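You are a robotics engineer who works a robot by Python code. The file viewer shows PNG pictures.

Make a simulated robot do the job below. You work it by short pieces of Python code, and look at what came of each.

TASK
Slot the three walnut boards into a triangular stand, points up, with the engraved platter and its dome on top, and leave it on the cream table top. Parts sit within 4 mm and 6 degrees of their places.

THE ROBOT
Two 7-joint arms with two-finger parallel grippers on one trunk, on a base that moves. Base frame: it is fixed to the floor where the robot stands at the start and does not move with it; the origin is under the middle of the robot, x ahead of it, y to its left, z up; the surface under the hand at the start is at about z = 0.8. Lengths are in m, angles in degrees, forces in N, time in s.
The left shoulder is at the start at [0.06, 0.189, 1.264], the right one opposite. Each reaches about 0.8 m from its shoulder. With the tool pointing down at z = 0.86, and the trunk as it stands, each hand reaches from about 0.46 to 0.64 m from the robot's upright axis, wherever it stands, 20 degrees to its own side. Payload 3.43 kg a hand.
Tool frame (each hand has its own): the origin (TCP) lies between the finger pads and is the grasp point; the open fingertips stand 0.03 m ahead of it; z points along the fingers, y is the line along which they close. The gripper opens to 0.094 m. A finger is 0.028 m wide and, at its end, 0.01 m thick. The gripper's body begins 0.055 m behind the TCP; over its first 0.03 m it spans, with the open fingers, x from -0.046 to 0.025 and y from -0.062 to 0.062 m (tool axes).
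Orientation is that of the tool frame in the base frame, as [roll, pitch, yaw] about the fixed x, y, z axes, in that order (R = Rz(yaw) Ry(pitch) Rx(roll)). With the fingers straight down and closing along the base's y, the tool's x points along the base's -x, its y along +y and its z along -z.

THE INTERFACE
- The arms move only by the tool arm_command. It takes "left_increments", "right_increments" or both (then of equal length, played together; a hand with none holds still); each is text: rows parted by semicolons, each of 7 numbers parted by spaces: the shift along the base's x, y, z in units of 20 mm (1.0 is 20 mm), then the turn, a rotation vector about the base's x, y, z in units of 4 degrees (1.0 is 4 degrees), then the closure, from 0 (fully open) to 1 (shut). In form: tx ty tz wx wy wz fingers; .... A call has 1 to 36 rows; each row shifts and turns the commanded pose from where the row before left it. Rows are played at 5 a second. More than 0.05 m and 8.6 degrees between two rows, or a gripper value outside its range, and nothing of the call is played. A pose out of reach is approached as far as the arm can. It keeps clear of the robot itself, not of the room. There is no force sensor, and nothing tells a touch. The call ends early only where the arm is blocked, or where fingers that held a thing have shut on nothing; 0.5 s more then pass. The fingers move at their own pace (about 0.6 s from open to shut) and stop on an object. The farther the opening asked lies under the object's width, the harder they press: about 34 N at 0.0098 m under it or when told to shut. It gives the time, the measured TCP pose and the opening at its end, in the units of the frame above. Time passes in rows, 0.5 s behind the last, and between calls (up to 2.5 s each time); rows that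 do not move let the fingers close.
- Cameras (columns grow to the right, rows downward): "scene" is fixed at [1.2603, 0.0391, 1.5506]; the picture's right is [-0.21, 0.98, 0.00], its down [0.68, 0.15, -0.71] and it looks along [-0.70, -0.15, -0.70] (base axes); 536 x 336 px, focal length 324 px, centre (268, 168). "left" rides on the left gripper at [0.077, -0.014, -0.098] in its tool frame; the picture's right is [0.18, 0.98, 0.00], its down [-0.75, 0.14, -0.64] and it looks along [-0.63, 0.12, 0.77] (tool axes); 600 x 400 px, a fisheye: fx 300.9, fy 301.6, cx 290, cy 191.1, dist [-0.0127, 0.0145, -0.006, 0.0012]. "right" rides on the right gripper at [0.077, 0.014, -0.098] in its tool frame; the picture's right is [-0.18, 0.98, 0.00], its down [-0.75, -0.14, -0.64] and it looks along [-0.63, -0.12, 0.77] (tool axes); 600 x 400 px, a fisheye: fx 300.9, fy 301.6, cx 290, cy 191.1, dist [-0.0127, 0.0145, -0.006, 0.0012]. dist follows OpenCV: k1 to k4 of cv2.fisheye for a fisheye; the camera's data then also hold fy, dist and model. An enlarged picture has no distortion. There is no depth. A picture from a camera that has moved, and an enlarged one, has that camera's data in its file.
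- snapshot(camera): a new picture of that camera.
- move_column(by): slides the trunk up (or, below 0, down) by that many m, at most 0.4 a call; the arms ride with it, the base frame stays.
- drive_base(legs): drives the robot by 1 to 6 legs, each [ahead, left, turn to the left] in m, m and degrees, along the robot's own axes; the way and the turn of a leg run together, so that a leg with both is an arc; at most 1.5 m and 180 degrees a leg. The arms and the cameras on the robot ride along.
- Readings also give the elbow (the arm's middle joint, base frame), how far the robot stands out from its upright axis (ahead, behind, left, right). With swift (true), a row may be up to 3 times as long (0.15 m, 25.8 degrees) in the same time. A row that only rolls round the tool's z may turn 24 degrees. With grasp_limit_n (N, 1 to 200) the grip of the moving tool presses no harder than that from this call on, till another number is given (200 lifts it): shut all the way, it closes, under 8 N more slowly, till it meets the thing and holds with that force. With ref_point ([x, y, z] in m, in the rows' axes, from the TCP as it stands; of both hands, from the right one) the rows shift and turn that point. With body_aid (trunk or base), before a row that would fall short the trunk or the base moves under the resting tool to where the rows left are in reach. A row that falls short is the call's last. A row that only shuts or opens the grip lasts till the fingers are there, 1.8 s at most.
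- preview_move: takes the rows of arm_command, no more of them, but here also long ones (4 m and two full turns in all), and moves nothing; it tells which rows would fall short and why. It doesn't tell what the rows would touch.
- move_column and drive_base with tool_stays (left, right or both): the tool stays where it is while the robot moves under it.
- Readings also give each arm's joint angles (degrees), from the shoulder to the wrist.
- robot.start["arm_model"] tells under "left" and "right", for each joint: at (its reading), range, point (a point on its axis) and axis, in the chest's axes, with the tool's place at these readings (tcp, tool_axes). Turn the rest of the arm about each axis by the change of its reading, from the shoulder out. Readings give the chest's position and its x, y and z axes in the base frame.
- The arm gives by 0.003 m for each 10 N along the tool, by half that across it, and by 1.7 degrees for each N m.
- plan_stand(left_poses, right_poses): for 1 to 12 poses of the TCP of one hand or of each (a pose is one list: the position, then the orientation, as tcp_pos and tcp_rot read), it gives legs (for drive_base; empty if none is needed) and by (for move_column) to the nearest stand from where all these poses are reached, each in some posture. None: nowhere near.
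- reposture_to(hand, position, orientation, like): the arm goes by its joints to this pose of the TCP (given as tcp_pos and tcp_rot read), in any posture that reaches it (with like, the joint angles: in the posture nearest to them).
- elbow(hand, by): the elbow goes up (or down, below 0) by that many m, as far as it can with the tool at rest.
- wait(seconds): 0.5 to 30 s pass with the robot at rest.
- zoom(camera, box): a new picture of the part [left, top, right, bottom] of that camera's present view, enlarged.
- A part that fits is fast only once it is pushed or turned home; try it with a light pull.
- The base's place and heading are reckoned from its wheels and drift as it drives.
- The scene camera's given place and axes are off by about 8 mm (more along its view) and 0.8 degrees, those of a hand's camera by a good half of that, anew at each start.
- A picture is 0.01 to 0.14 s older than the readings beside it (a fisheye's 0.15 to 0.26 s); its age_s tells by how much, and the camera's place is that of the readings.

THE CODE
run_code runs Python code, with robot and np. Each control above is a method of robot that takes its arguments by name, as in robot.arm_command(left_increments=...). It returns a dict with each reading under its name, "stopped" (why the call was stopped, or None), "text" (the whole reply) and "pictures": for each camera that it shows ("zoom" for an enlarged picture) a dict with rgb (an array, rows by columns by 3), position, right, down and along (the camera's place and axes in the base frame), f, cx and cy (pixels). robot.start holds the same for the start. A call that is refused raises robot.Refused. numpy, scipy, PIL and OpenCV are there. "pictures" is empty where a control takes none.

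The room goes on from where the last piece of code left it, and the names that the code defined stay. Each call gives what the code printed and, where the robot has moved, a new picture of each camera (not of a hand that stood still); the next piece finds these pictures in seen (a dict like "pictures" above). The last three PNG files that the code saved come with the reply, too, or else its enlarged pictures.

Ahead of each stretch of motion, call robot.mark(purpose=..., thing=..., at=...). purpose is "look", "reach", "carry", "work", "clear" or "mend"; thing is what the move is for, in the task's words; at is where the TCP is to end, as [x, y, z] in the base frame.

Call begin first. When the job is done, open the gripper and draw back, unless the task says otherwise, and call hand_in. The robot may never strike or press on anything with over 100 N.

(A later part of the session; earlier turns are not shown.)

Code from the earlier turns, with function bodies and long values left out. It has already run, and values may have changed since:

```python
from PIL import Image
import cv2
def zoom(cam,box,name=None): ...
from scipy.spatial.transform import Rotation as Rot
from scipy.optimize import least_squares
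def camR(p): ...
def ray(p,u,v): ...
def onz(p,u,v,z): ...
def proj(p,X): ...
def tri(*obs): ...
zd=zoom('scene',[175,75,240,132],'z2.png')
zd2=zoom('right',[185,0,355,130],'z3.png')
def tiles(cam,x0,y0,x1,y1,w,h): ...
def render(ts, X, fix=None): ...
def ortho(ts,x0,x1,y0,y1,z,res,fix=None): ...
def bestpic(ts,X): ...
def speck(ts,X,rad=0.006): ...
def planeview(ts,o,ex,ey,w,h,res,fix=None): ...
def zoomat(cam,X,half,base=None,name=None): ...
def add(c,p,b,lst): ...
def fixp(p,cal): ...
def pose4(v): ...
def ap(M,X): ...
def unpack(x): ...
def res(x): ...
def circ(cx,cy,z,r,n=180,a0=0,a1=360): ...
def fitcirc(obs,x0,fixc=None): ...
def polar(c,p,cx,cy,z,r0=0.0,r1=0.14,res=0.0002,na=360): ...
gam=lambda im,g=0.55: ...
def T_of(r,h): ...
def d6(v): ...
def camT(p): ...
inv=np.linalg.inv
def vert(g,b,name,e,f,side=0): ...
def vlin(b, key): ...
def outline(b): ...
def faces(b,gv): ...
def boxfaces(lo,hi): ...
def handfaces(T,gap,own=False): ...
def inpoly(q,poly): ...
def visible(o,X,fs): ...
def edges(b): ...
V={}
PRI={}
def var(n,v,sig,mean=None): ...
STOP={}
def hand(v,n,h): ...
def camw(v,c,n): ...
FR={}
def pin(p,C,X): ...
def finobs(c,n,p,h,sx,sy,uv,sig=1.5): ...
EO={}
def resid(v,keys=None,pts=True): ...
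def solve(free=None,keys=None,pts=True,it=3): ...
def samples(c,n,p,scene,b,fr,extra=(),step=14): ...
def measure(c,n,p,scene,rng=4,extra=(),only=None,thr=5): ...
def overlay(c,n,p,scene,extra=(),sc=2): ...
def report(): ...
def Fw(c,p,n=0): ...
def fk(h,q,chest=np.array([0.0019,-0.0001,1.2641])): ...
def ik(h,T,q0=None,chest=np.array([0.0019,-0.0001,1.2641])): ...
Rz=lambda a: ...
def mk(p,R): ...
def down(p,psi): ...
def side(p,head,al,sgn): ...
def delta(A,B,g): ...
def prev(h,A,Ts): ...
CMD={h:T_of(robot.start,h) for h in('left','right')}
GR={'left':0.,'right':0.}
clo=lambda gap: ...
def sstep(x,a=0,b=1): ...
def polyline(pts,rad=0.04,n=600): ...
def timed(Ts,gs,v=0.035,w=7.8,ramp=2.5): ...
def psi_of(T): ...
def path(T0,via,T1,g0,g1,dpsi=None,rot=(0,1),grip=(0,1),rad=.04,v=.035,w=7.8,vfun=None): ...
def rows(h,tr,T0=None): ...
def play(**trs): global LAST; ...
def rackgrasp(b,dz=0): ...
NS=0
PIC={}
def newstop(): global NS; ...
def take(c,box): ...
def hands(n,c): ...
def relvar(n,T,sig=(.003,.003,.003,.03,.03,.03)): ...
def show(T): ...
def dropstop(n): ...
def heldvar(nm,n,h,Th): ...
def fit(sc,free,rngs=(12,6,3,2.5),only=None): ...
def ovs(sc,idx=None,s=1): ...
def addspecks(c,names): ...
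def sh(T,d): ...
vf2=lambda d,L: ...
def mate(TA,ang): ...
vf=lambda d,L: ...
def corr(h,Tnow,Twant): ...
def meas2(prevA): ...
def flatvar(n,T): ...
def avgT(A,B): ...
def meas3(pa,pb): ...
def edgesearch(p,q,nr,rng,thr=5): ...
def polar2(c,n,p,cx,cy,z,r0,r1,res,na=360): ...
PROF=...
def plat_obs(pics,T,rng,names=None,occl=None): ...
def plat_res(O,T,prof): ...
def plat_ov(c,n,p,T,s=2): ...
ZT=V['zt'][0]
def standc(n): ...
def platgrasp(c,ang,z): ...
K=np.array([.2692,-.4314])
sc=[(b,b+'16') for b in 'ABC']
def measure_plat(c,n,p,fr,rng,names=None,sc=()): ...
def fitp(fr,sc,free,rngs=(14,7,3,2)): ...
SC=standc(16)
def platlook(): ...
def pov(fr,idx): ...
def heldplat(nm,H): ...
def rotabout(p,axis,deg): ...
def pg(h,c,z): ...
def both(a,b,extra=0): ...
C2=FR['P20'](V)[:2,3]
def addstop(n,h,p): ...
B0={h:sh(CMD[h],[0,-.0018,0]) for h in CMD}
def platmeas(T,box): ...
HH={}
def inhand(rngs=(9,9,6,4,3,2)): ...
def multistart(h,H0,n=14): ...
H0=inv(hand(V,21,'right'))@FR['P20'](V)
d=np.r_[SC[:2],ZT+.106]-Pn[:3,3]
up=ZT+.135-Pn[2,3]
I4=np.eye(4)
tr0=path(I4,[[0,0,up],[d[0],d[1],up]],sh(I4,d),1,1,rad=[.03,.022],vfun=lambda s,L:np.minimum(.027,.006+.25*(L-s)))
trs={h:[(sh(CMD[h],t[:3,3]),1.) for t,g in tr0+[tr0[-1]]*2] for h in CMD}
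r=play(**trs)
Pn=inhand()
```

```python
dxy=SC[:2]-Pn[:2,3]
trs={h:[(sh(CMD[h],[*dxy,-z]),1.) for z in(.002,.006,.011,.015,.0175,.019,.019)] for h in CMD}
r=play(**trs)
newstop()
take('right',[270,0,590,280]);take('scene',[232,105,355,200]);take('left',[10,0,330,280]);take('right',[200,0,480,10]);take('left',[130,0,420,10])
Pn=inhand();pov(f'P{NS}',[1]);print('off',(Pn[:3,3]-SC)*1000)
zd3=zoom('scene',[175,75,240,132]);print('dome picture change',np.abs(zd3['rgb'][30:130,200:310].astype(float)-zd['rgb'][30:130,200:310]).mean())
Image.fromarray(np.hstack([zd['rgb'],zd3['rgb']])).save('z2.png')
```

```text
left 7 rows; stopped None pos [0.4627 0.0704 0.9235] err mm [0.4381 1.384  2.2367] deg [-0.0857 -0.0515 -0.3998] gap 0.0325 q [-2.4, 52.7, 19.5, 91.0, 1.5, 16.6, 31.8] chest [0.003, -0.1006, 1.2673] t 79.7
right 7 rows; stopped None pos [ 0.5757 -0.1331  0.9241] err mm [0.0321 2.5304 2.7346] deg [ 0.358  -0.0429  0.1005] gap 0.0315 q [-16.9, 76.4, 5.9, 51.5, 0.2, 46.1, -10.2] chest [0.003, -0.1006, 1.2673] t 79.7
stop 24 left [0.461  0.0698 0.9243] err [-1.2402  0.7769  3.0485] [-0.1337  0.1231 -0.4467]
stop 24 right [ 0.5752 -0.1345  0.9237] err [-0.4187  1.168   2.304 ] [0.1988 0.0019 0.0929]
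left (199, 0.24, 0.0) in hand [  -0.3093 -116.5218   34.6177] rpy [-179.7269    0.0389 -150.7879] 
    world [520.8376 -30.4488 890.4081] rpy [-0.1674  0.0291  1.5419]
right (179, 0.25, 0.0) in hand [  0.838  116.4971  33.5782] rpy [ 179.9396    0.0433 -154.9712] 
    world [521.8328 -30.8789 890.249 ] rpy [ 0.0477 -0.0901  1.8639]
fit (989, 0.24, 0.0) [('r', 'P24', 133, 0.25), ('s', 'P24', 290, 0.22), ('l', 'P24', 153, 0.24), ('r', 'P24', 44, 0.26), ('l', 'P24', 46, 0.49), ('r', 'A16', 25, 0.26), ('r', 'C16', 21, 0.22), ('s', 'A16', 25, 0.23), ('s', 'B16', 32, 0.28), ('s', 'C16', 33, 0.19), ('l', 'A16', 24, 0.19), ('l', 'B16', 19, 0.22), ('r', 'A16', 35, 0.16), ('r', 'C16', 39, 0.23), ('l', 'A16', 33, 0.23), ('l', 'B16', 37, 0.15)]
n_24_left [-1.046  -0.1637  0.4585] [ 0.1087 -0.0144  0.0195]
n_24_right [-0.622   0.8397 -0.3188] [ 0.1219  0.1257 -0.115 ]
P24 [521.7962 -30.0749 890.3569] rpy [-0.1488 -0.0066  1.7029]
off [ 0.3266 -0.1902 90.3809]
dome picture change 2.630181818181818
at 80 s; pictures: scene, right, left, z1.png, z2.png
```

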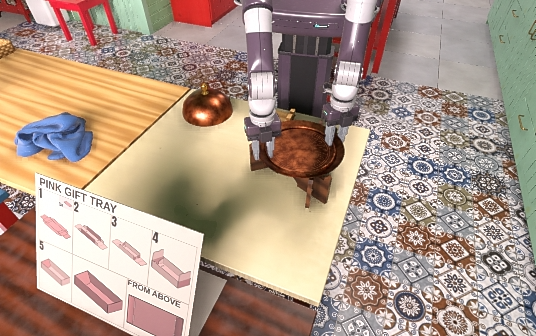

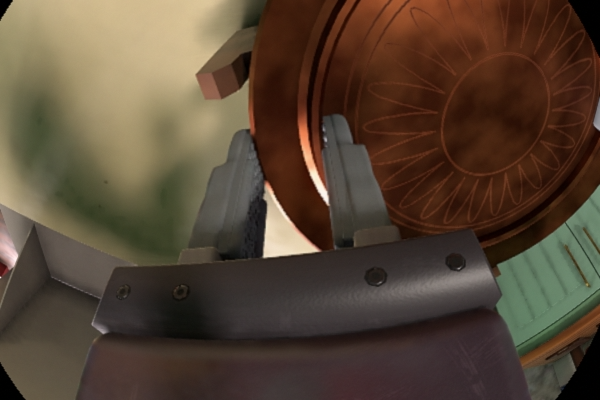

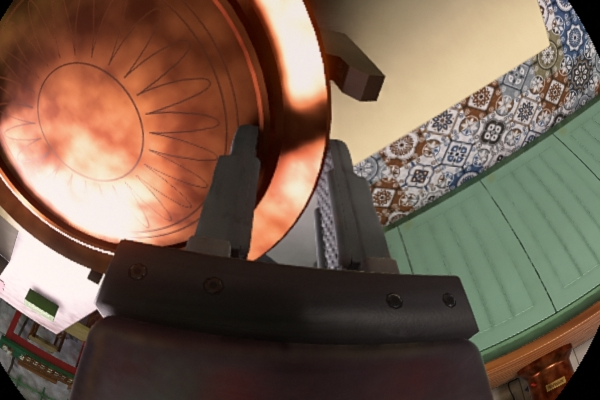

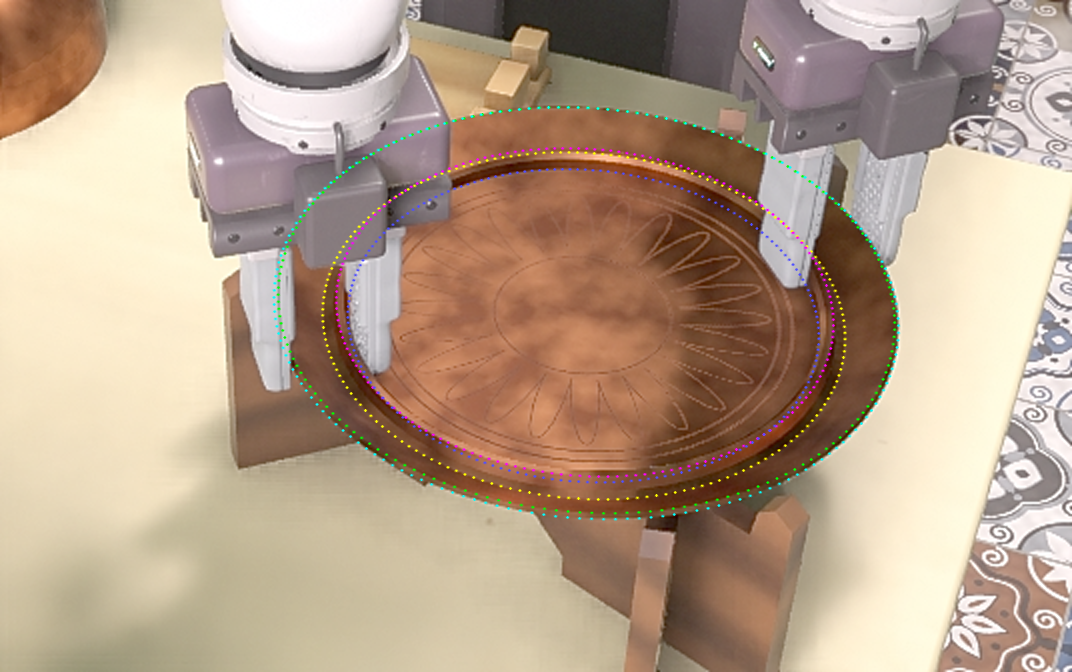

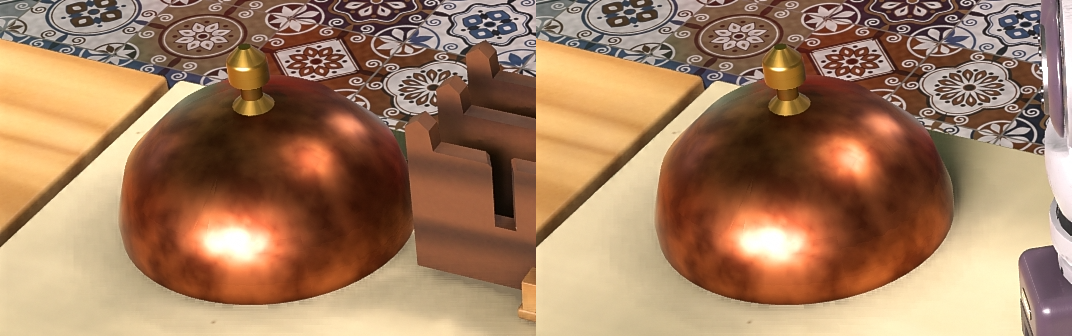

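```python
U={h:sh(CMD[h],[0,0,.0018]) for h in CMD}
TLp=down([.37,.16,1.06],-15);Tdg=down([*K,.923],10);Tdh=sh(Tdg,[0,0,.055])
trL=path(U['left'],[U['left'][:3,3]+[0,0,.065]],TLp,clo(.045),0,dpsi=-46,rot=(.25,1),grip=(.25,.9),rad=[.035],v=.026)
trR=path(U['right'],[U['right'][:3,3]+[0,0,.075],Tdh[:3,3]+[0,0,.03]],Tdh,clo(.045),clo(.055),dpsi=-17,rot=(.15,.9),grip=(.2,.8),rad=[.04,.03],vfun=vf2)
bt=both(trL,trR,2);print(len(bt['left']))
pl={'left':[CMD['left'],sh(U['left'],[0,0,.06])]+[TLp]*6,'right':[CMD['right'],sh(U['right'],[0,0,.07]),Tdh,Tdg,sh(Tdg,[0,0,.13]),down([.4,-.23,1.055],10),down([*SC[:2],1.055],10),down([*SC[:2],1.014],10)]}
t=robot.preview_move(**{h+'_increments':';'.join(delta(a,b,.5) for a,b in zip(pl[h],pl[h][1:])) for h in CMD})['text'];print(t)
assert t.startswith('every row')
robot.mark(purpose='clear',thing='engraved platter',at=list(TLp[:3,3]))
r=play(**{h:[(U[h],clo(.045))] for h in CMD})
assert all(r[h+'_finger_gap']>.039 for h in CMD)
robot.mark(purpose='reach',thing='dome',at=list(Tdg[:3,3]))
r=play(**bt)
newstop()
take('scene',[232,105,355,200]);take('left',[0,20,220,240])
relvar('P25',Pn,(.003,.003,.002,.02,.02,1e-4))
for b in 'ABC': flatvar(b+'25',FR[b+'16'](V))
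sc=[(b,b+'25') for b in 'ABC']
fitp('P25',sc,['P25','A25','B25','C25'],(7,5,3,2));SC=standc(25);print('off',(FR['P25'](V)[:3,3]-SC)*1000)
pov('P25',[0,1])
pk=take('right',[200,0,400,200]);im=cv2.resize(pk['rgb'],None,fx=2,fy=2)
for z,rr in((.1275,.004),(.117,.0125),(.084,.014),(0,.098)):
    for u,v in pin(pk,camw(V,'right',NS),circ(*K,ZT+z,rr,48))*2: cv2.circle(im,(int(u),int(v)),1,(0,255,0),-1)
Image.fromarray(im).save('z3.png')
```

```text
19
every row is in reach
left 1 rows; stopped None pos [0.4632 0.0687 0.9245] err mm [ 0.9381 -0.316   1.4367] deg [-0.1372  0.0342 -0.3997] gap 0.0454 q [-2.5, 52.6, 19.4, 91.0, 1.5, 16.6, 31.9] chest [0.0034, -0.1003, 1.2671] t 81.1
right 1 rows; stopped None pos [ 0.5763 -0.1344  0.9225] err mm [ 0.6321  1.2304 -0.6654] deg [-0.1796  0.1333  0.1002] gap 0.0446 q [-16.9, 76.3, 5.9, 51.5, -0.5, 46.2, -9.6] chest [0.0034, -0.1003, 1.2671] t 81.1
left 19 rows; stopped None pos [0.371  0.1601 1.06  ] err mm [1.  0.1 0. ] deg [ 0.1414 -0.2449  0.0003] gap 0.094 q [13.3, 23.2, 19.8, 118.0, -0.3, 18.9, -27.9] chest [0.0017, -0.1017, 1.271] t 85.8
right 19 rows; stopped None pos [ 0.2717 -0.4297  0.9778] err mm [ 2.5  1.7 -0.2] deg [ 0.0176 -0.0984  0.3   ] gap 0.0542 q [33.8, 24.7, 38.9, 117.8, -1.9, -1.5, -42.1] chest [0.0017, -0.1017, 1.271] t 85.8
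stop 25 left [0.3707 0.1624 1.0597] err [ 0.6829  2.3607 -0.3441] [ 0.2663 -0.0064  0.0011]
stop 25 right [ 0.27   -0.4303  0.9776] err [ 0.7505  1.1241 -0.3877] [-0.0667  0.117   0.2938]
fit (693, 0.17, 0.0) [('s', 'P25', 361, 0.16), ('l', 'P25', 162, 0.13), ('s', 'A25', 49, 0.23), ('s', 'B25', 37, 0.33), ('s', 'C25', 46, 0.24), ('l', 'A25', 11, 0.12), ('l', 'B25', 21, 0.19), ('l', 'C25', 6, 0.2)]
n_25_left [-0.4754 -1.4839 -0.1089] [ 0.0717  0.0716 -0.036 ]
n_25_right [0. 0. 0.] [0. 0. 0.]
P25 [521.9358 -30.018  890.3744] rpy [-0.0517  0.0209  1.7028]
A25 [478.7844 -54.4539 799.976 ] rpy [ 0.      0.     30.1062]
B25 [521.6779  18.9882 799.976 ] rpy [  0.       0.     -90.1119]
C25 [564.277  -54.4804 799.976 ] rpy [  0.       0.     149.8453]
off [ 0.381  -0.1004 90.3984]
at 86 s; pictures: scene, right, left, z1.png, z2.png, z3.png
```

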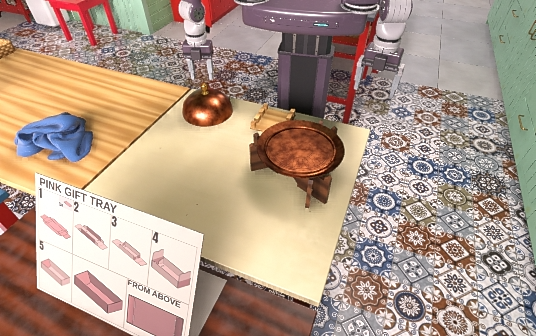

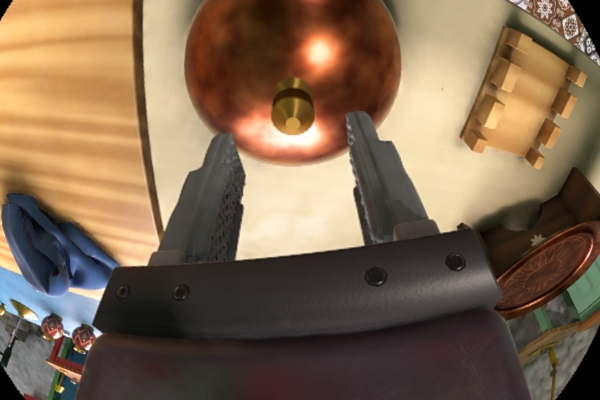

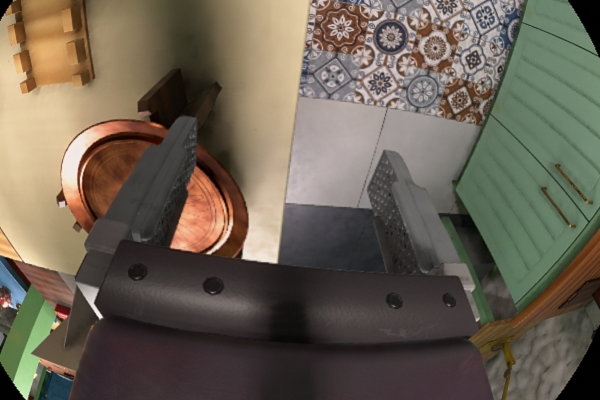

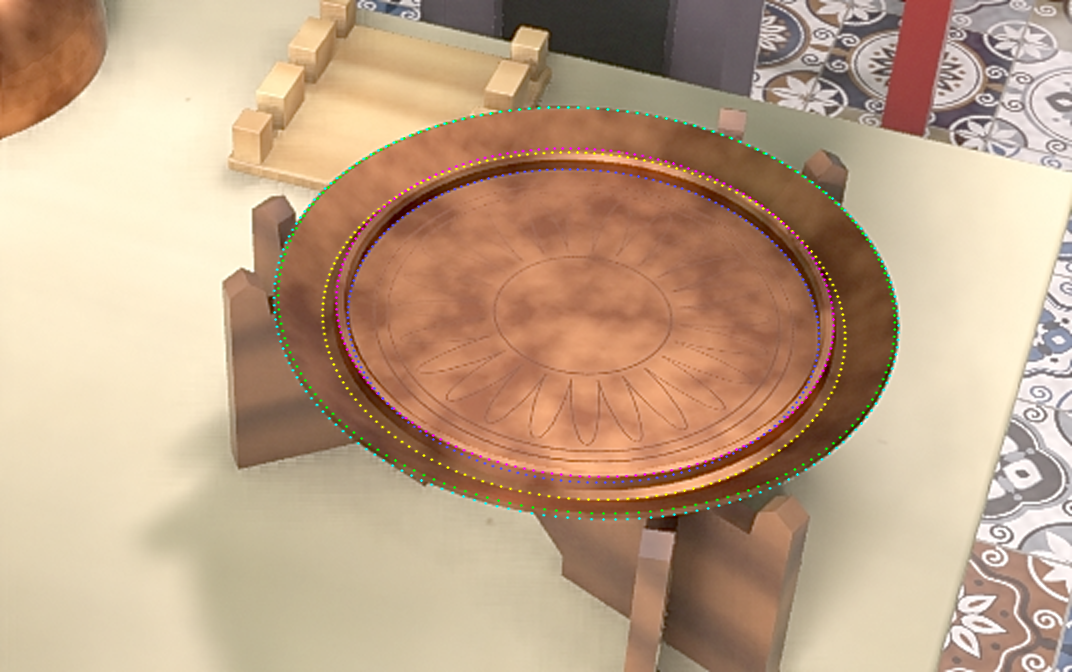

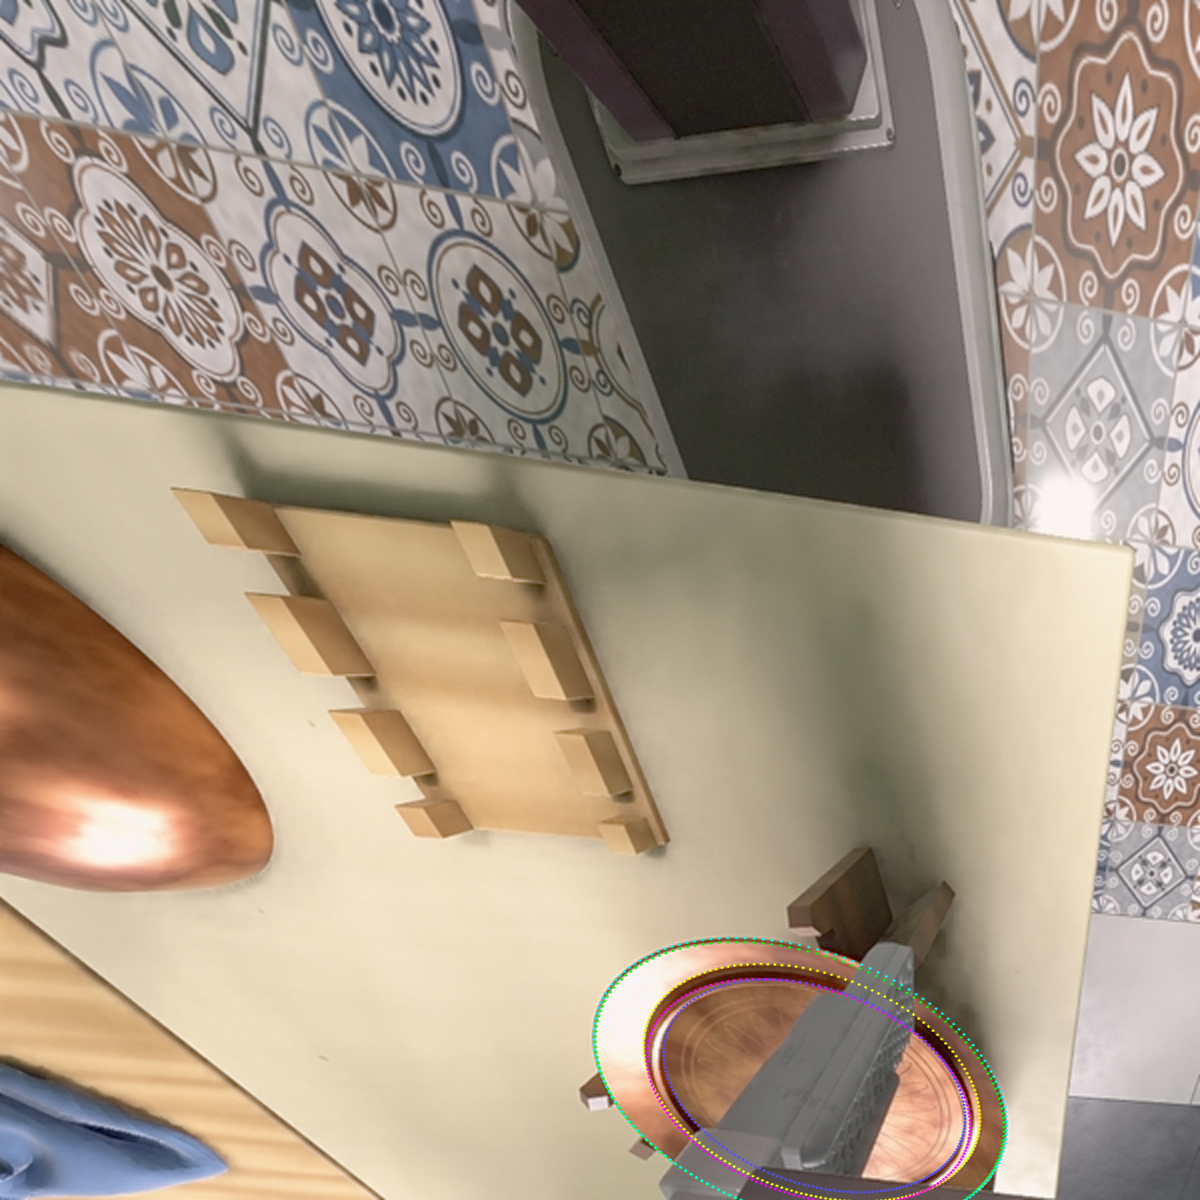

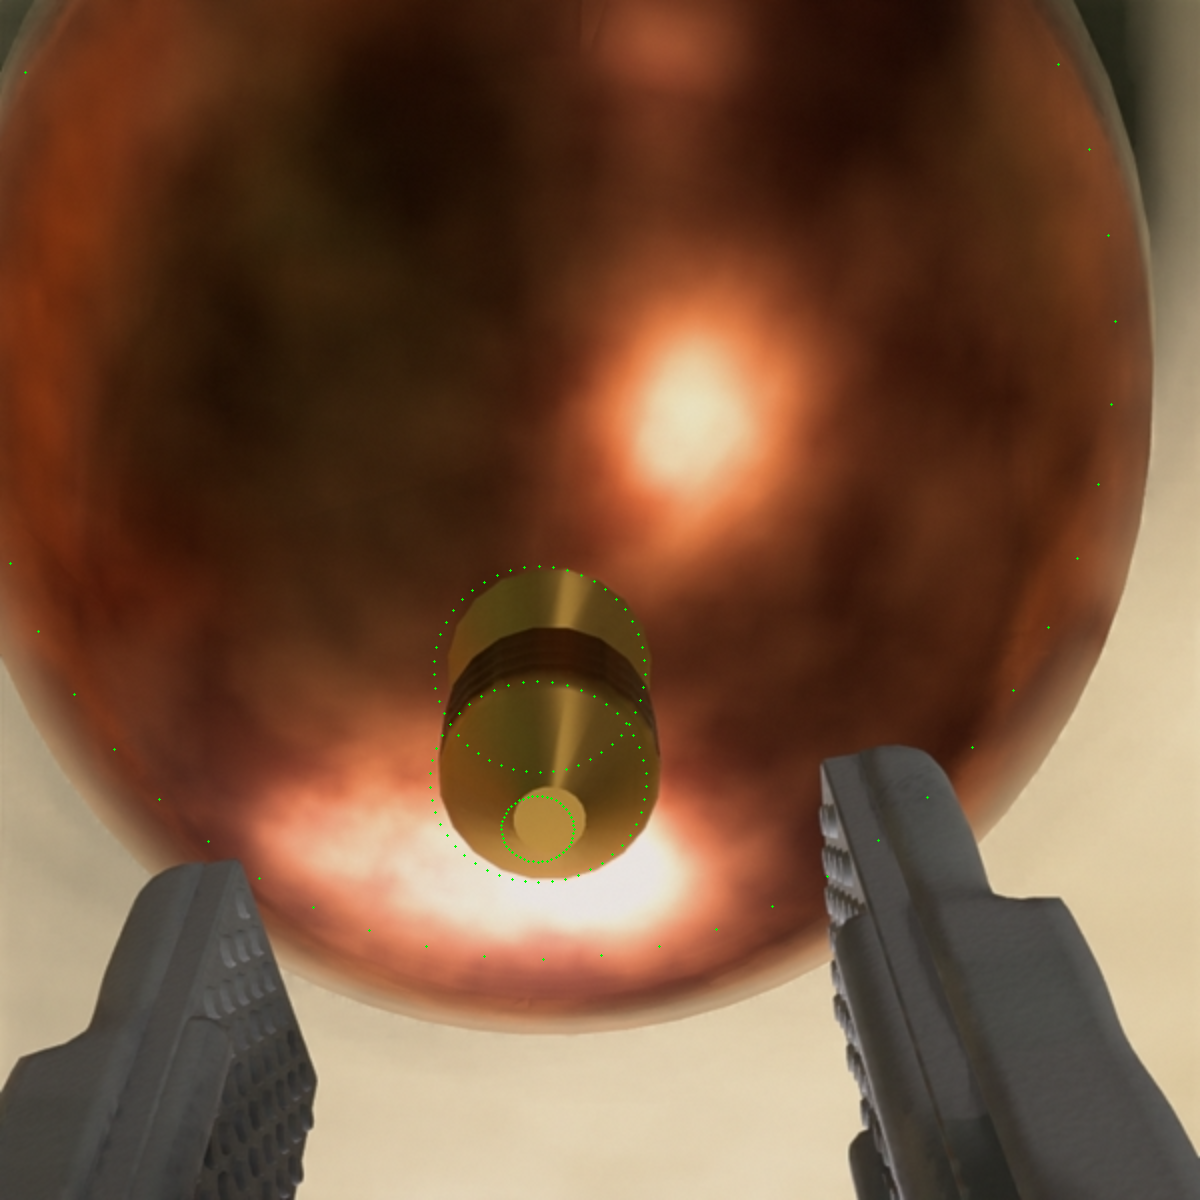

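```python
PH=np.radians(np.arange(0,81,4.));AZ=np.radians(np.arange(0,360,3.));PHg,AZg=[a.ravel() for a in np.meshgrid(PH,AZ)]
def domepts(d,i=slice(None)): return np.c_[d[0]*np.cos(PHg[i])**d[2]*np.cos(AZg[i]),d[0]*np.cos(PHg[i])**d[2]*np.sin(AZg[i]),d[1]*np.sin(PHg[i])]
def dome_obs(c,n,p,T,d,rng,occ):
    C=camw(V,c,n);X=ap(T,domepts(d));q=pin(p,C,X);i=cv2.convexHull(q.astype(np.float32),returnPoints=False).ravel();q=q[i]
    tg=np.roll(q,-2,0)-np.roll(q,2,0);tg/=np.linalg.norm(tg,axis=1)[:,None];nr=np.c_[-tg[:,1],tg[:,0]]
    h,w,_=p['rgb'].shape;m=(q[:,0]>6)&(q[:,0]<w-6)&(q[:,1]>6)&(q[:,1]<h-6);m[m]=visible(C[:3,3],X[i][m],occ)
    if m.sum()<3: return C,i[:0],nr[:0],np.zeros(0),q[:0]
    off,ok=edgesearch(p,q[m],nr[m],rng);return C,i[m][ok],nr[m][ok],((q[m]*nr[m]).sum(1)+off)[ok],q[m]
DP=np.array([.0983,.084,1.]);KK=K.copy();dp=[('scene',0,zd3),('right',0,zd2),('left',25,PIC[25][1][1])]
for rng in(8,5,3,2):
    O=[(p,*dome_obs(c,n,p,pose4([*KK,ZT,0]),DP,rng,[])[:4]) for c,n,p in dp]
    s=least_squares(lambda x:np.concatenate([(pin(p,C,domepts(x[2:],i)+[*x[:2],ZT])*nr).sum(1)-off for p,C,i,nr,off in O]),np.r_[KK,DP],loss='cauchy',f_scale=.7,x_scale=[.001]*4+[.05])
    KK,DP=s.x[:2],s.x[2:];print(KK,DP,np.median(abs(s.fun)))
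kn=onz(Fw('right',pk,NS),275,409.5,ZT+.1273);print('knob seen from hand',kn)
T1=sh(CMD['right'],np.r_[kn[:2],.923]-hand(V,NS,'right')[:3,3])
tr=path(CMD['right'],[],T1,GR['right'],GR['right'],v=.02)
r=play(right=tr+[(T1,clo(.036)),(T1,1.),(T1,1.)])
def measure_dome(c,n,p,fr,rng,occ):
    C,i,nr,off,q=dome_obs(c,n,p,FR[fr](V),DP,rng,occ);key=(id(p),fr);EO.pop(key,None)
    if len(i)<3: return []
    M=np.zeros((len(i),3,len(V['g'])+1));M[:,:,-1]=domepts(DP,i);EO[key]=(c,n,p,fr,M,nr,off,1.);return [key]
def dome_ov(c,p,fr,s=2,base=None):
    im=cv2.resize(gam(p['rgb'],.7),None,fx=s,fy=s,interpolation=cv2.INTER_CUBIC) if base is None else base
    q=dome_obs(c,NS,p,FR[fr](V),DP,2,[])[4]
    q=np.vstack([q,pin(p,camw(V,c,NS),ap(FR[fr](V),circ(0,0,.1273,.004,12)))])
    for u,v in q: cv2.circle(im,(int((u*s-.5)*16),int((v*s-.5)*16)),16,(255,255,255),-1,cv2.LINE_AA,4)
    return im
newstop()
flatvar('D26',pose4([*KK,ZT,0]));take('scene',[165,70,255,135]);take('right',[150,0,440,240])
for i in range(2): Image.fromarray(dome_ov(*PIC[NS][i],'D26')).save(f'z{i+1}.png')
```

```text
[ 0.2697 -0.4316] [0.0991 0.0915 1.08  ] 0.7129581428381329
[ 0.2699 -0.4316] [0.099  0.0889 0.9656] 0.6288001539727901
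[ 0.2699 -0.4315] [0.0989 0.0884 0.9441] 0.45463878901546195
[ 0.27   -0.4316] [0.0989 0.0897 0.9949] 0.4036564459469787
knob seen from hand [ 0.268  -0.4301  0.9273]
right 9 rows; stopped None pos [ 0.2667 -0.4303  0.9248] err mm [-0.5489  0.8971  1.4123] deg [0.0984 0.0176 0.3   ] gap 0.0255 q [34.3, 36.8, 39.3, 112.8, -0.4, -8.9, -44.1] chest [0.0017, -0.1019, 1.2713] t 88.4
stop 26 left [0.3704 0.1624 1.0595] err [ 0.3834  2.377  -0.5445] [ 0.2779 -0.0069 -0.0015]
stop 26 right [ 0.2677 -0.4311  0.9246] err [0.4092 0.1212 1.2506] [0.0382 0.1693 0.1632]
at 88 s; pictures: scene, right, z1.png, z2.png
```

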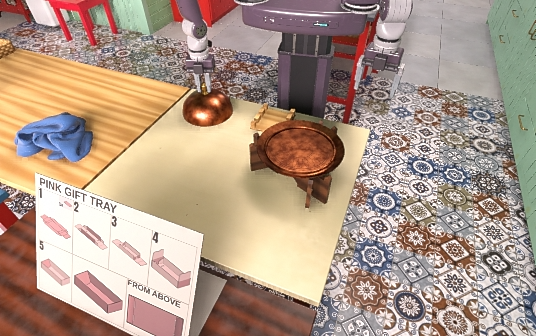

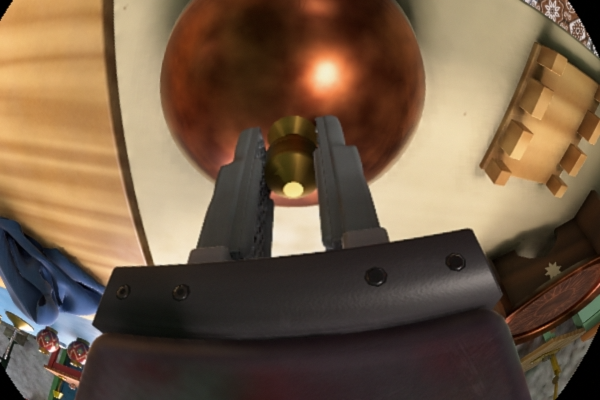

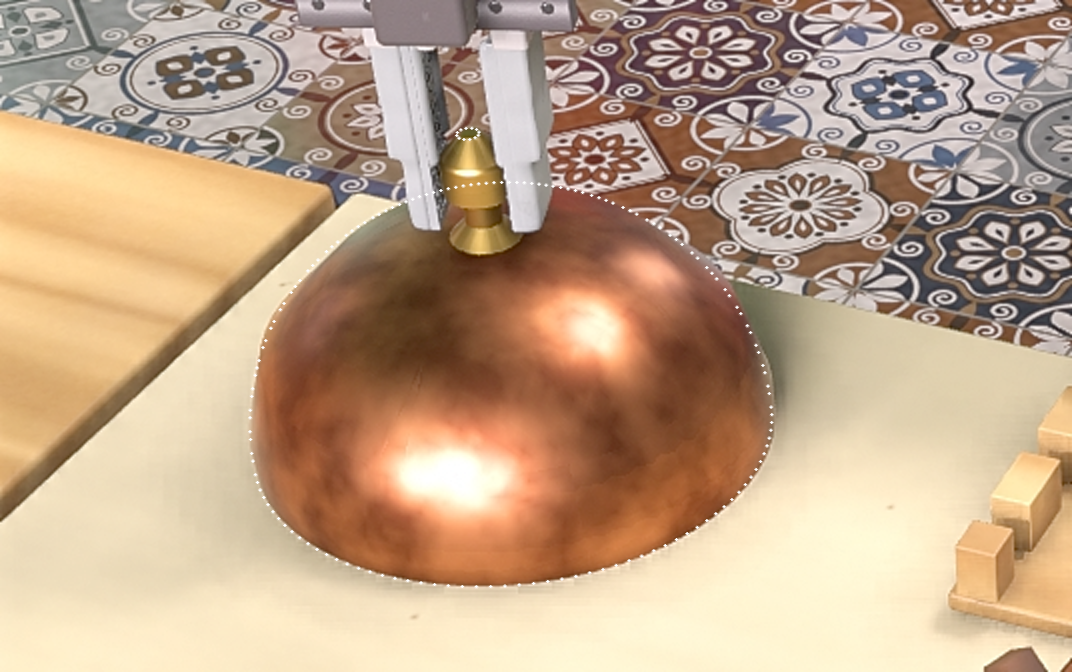

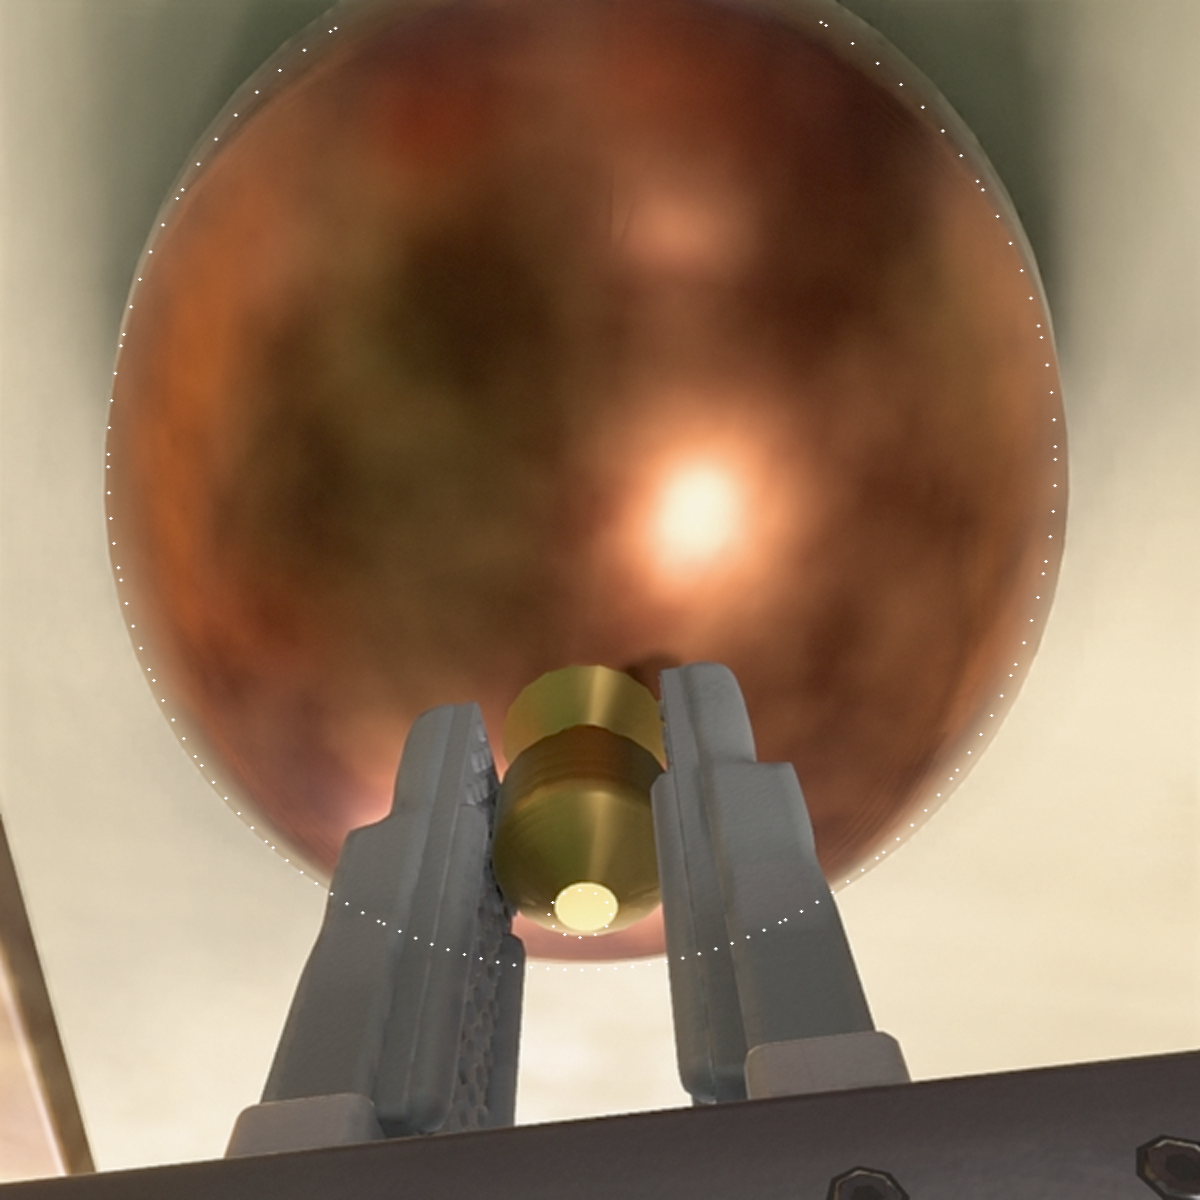

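```python
PCn=FR['P25'](V)[:3,3];T0=CMD['right']
HD=inv(hand(V,NS,'right'))@pose4([.2688,-.4308,ZT,0])
T1=sh(T0,np.r_[PCn[:2],ZT+.108]-[.2688,-.4308,ZT])
robot.mark(purpose='carry',thing='dome',at=list(T1[:3,3]-[0,0,.015]))
tr=path(T0,[T0[:3,3]+[.01,.015,.14],T1[:3,3]+[0,0,.028]],T1,1,1,rad=[.05,.022],vfun=lambda s,L:np.minimum(np.minimum(.034,.012+.3*s),.006+.28*(L-s)))
r=play(right=tr+[tr[-1]]*2)
newstop()
take('scene',[240,95,360,200]);take('left',[30,100,260,280]);take('right',[120,0,470,250])
relvar('D27',hand(V,NS,'right')@HD,(.004,.004,.004,.03,.03,1e-4))
for i in range(3):
    c,p=PIC[NS][i];Image.fromarray(dome_ov(c,p,'D27',2,plat_ov(c,NS,p,FR['P25'](V)))).save(f'z{i+1}.png')
print(show(FR['D27'](V)))
```

```text
right 27 rows; stopped None pos [ 0.5206 -0.0299  1.0318] err mm [0.2153 0.5151 0.4123] deg [-0.0634 -0.2144  0.1998] gap 0.0255 q [-29.6, 60.8, 4.2, 65.4, -0.2, 49.4, 19.6] chest [0.0033, -0.1001, 1.2728] t 94.6
stop 27 left [0.3712 0.1635 1.0586] err [ 1.1696  3.5286 -1.3828] [ 0.2172 -0.0477  0.1848]
stop 27 right [ 0.5197 -0.0288  1.0317] err [-0.6688  1.6094  0.3457] [-0.2252 -0.0408  0.1042]
[521.3158 -29.1037 907.0762] rpy [-0.2631 -0.2106 -0.0582]
at 95 s; pictures: scene, right, z1.png, z2.png, z3.png
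```

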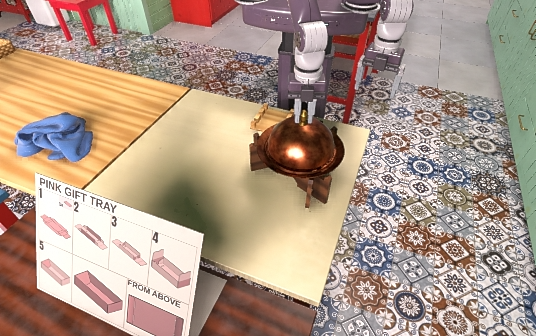

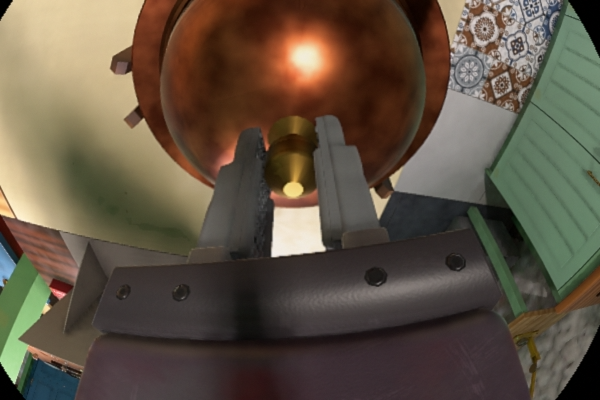

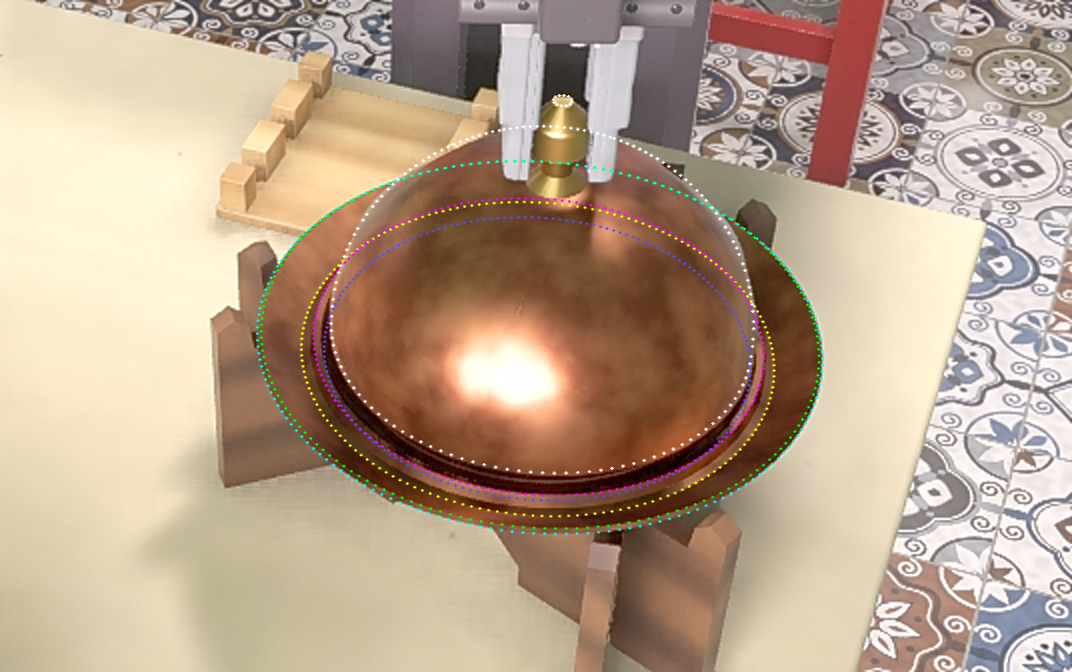

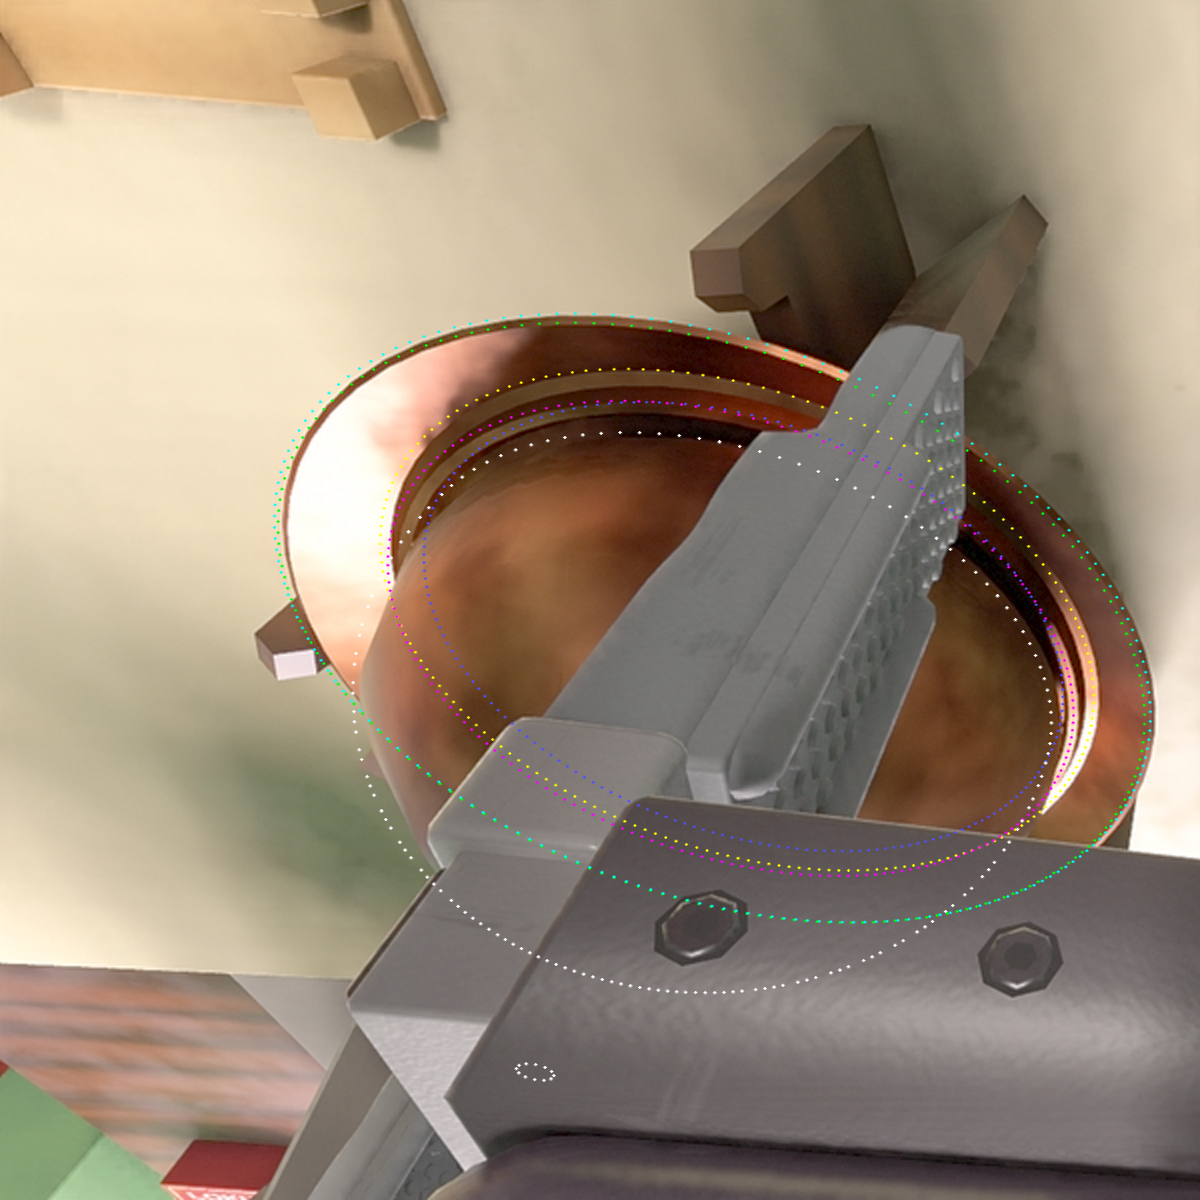

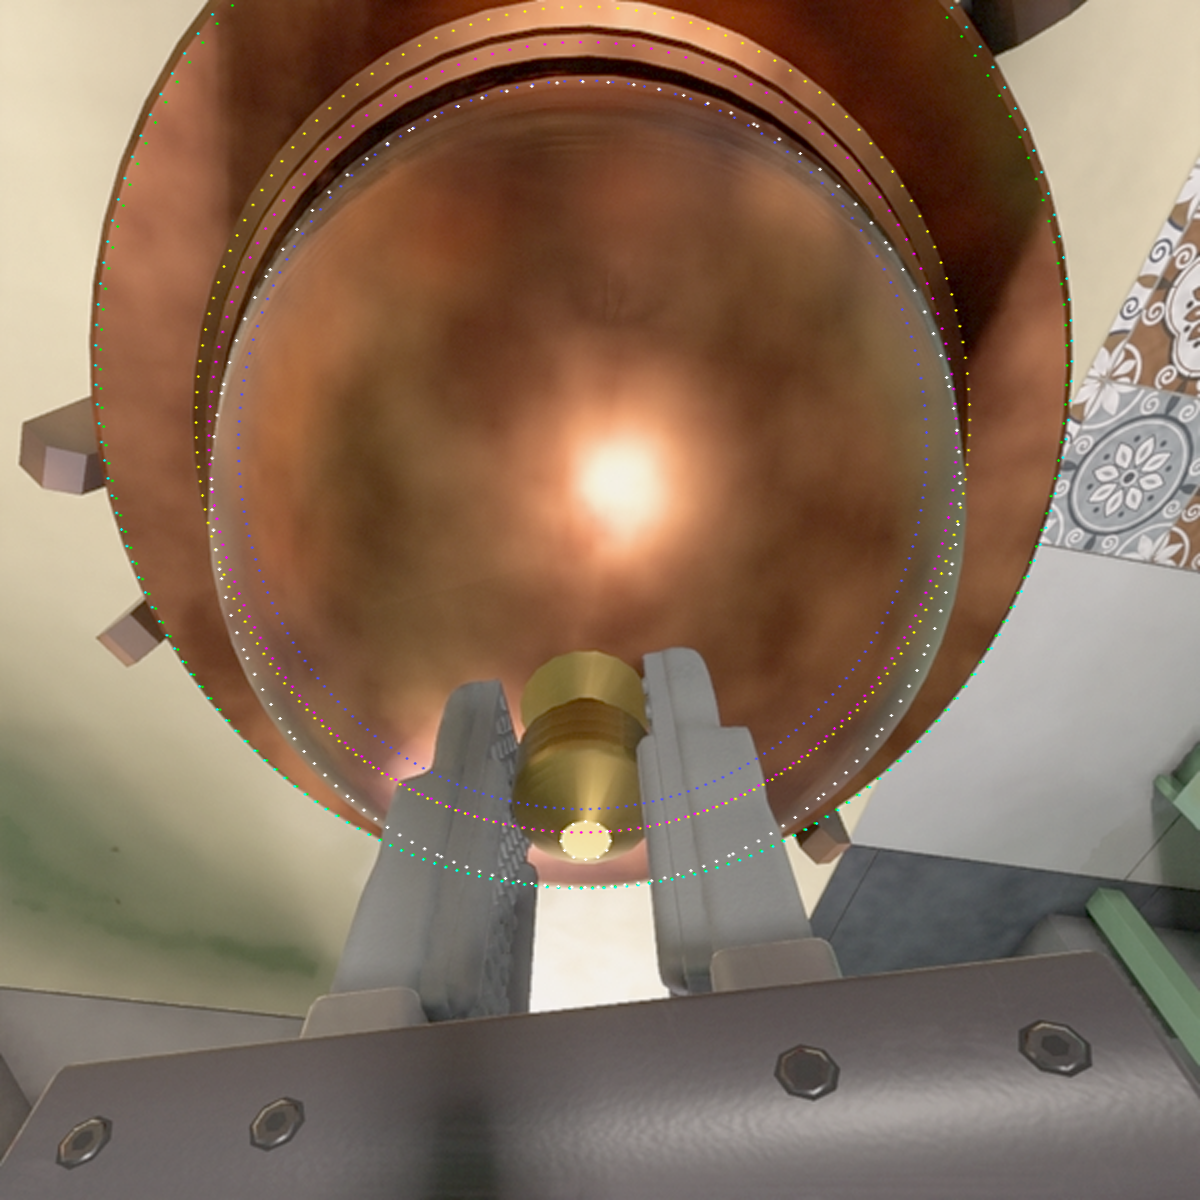

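```python
def fitd(pf_,df,free,rngs=(7,5,3,2.5)):
    for rng in rngs:
        Td_=FR[df](V);docc=[ap(Td_,circ(0,0,DP[1]*np.sin(a),DP[0]*np.cos(a)+.002,24)) for a in np.radians([0,15,30,45,60])]
        T=FR[pf_](V);disc=[ap(T,circ(0,0,.014,.134,24)),ap(T,circ(0,0,.0005,.114,24))];ks=[]
        for c,p in PIC[NS]:
            O=plat_obs([(c,NS,p)],T,rng,['out','top','rin','rot'],lambda n,c:hands(n,c)+docc);key=(id(p),pf_)
            if O and sum(len(o[3]) for o in O)>3:
                X=np.vstack([np.c_[PROF[k][0]*u,np.full(len(u),PROF[k][1])] for _,_,k,u,_,_ in O]);M=np.zeros((len(X),3,len(V['g'])+1));M[:,:,-1]=X
                EO[key]=(c,NS,p,pf_,M,np.vstack([o[4] for o in O]),np.concatenate([o[5] for o in O]),1.0);ks.append(key)
            ks+=measure(c,NS,p,sc,rng,hands(NS,c)+disc+docc)+measure_dome(c,NS,p,df,rng,hands(NS,c)+[ap(T,circ(0,0,.011,.106,24))])
        q=solve([f'n_{NS}_left',f'n_{NS}_right']+free,ks,False,it=2)
    print('fit',q,[(EO[k][0][0],EO[k][3],len(EO[k][6]),round(float(np.median(np.abs(resid(V,[k],False)))),2)) for k in ks])
    for h in CMD: n=f'n_{NS}_{h}';print(n,V[n][:3]*1000,np.degrees(V[n][3:]))
    print('dome',show(FR[df](V)),'off',(FR[df](V)[:3,3]-FR[pf_](V)[:3,3])*1000)
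PRI['D27'][1][3:5]=.002
fitd('P25','D27',['D27'])
print('by hand pose',((hand(V,NS,'right')@HD)[:3,3]-PCn)*1000)
print('knob',tri((Fw('scene',PIC[NS][0][1]),281.2,50.7),(Fw('right',PIC[NS][2][1],NS),292.7,420.2))[0]-PCn)
```

```text
fit (878, 0.25, 0.011) [('s', 'P25', 192, 0.25), ('s', 'A25', 41, 0.27), ('s', 'B25', 28, 0.26), ('s', 'C25', 42, 0.2), ('s', 'D27', 130, 0.52), ('l', 'P25', 100, 0.24), ('l', 'A25', 15, 0.24), ('l', 'B25', 36, 0.13), ('l', 'C25', 17, 0.29), ('l', 'D27', 55, 0.4), ('r', 'P25', 69, 0.26), ('r', 'A25', 16, 1.47), ('r', 'C25', 26, 1.67), ('r', 'D27', 111, 0.43)]
n_27_left [ 0.094  -1.0531 -0.3085] [0.1096 0.0422 0.1263]
n_27_right [-1.0413  0.7211  1.9366] [ 0.1868 -0.4458  0.0194]
dome [522.4298 -28.1364 906.4153] rpy [-0.2197 -0.1332 -0.0585] off [ 0.4941  1.8816 16.0409]
by hand pose [ 1.3061  1.5686 14.7806]
knob [-0.0014  0.0018  0.1434]
at 95 s; pictures: none, as the robot has not moved
```

```python
T0=CMD['right']
r=play(right=[(sh(T0,[0,-.0018,-z]),1.) for z in(.001,.004,.008,.012,.0145,.016,.016)])
newstop()
take('scene',[240,95,360,200]);take('left',[30,100,260,280]);take('right',[120,0,470,250])
relvar('D28',pose4([*PCn[:2],ZT+.0933,0]),(.004,.004,.004,.002,.002,1e-4));V['n_28_left'][:]=V['n_27_left']
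fitd('P25','D28',['D28'])
for i in range(3):
    c,p=PIC[NS][i];Image.fromarray(dome_ov(c,p,'D28',2,plat_ov(c,NS,p,FR['P25'](V)))).save(f'z{i+1}.png')
```

```text
right 7 rows; stopped None pos [ 0.5218 -0.0312  1.0173] err mm [1.4153 1.0151 1.9123] deg [ 0.0175 -0.0985  0.2   ] gap 0.0255 q [-29.3, 62.4, 4.6, 64.6, 0.0, 48.3, 19.2] chest [0.0029, -0.1003, 1.2729] t 96.1
stop 28 left [0.3709 0.1634 1.0589] err [ 0.9115  3.4431 -1.1498] [ 0.226  -0.0723  0.1844]
stop 28 right [ 0.5201 -0.0316  1.0174] err [-0.2775  0.5828  1.975 ] [-0.0773  0.0805  0.047 ]
fit (830, 0.25, 0.002) [('s', 'P25', 201, 0.25), ('s', 'A25', 42, 0.26), ('s', 'B25', 35, 0.28), ('s', 'C25', 42, 0.2), ('s', 'D28', 79, 0.82), ('l', 'P25', 109, 0.03), ('l', 'A25', 19, 0.22), ('l', 'B25', 37, 0.14), ('l', 'C25', 17, 0.21), ('l', 'D28', 25, 0.68), ('r', 'P25', 76, 0.57), ('r', 'A25', 16, 0.47), ('r', 'C25', 24, 0.81), ('r', 'D28', 108, 1.05)]
n_28_left [ 0.0429 -0.927  -0.4363] [0.0932 0.0636 0.1261]
n_28_right [-0.245  -0.2008  0.3   ] [ 0.1727 -0.2033 -0.1112]
dome [522.2489 -31.5175 895.0125] rpy [0.0084 0.0558 0.    ] off [ 0.3131 -1.4995  4.6381]
at 96 s; pictures: scene, right, z1.png, z2.png, z3.png
```

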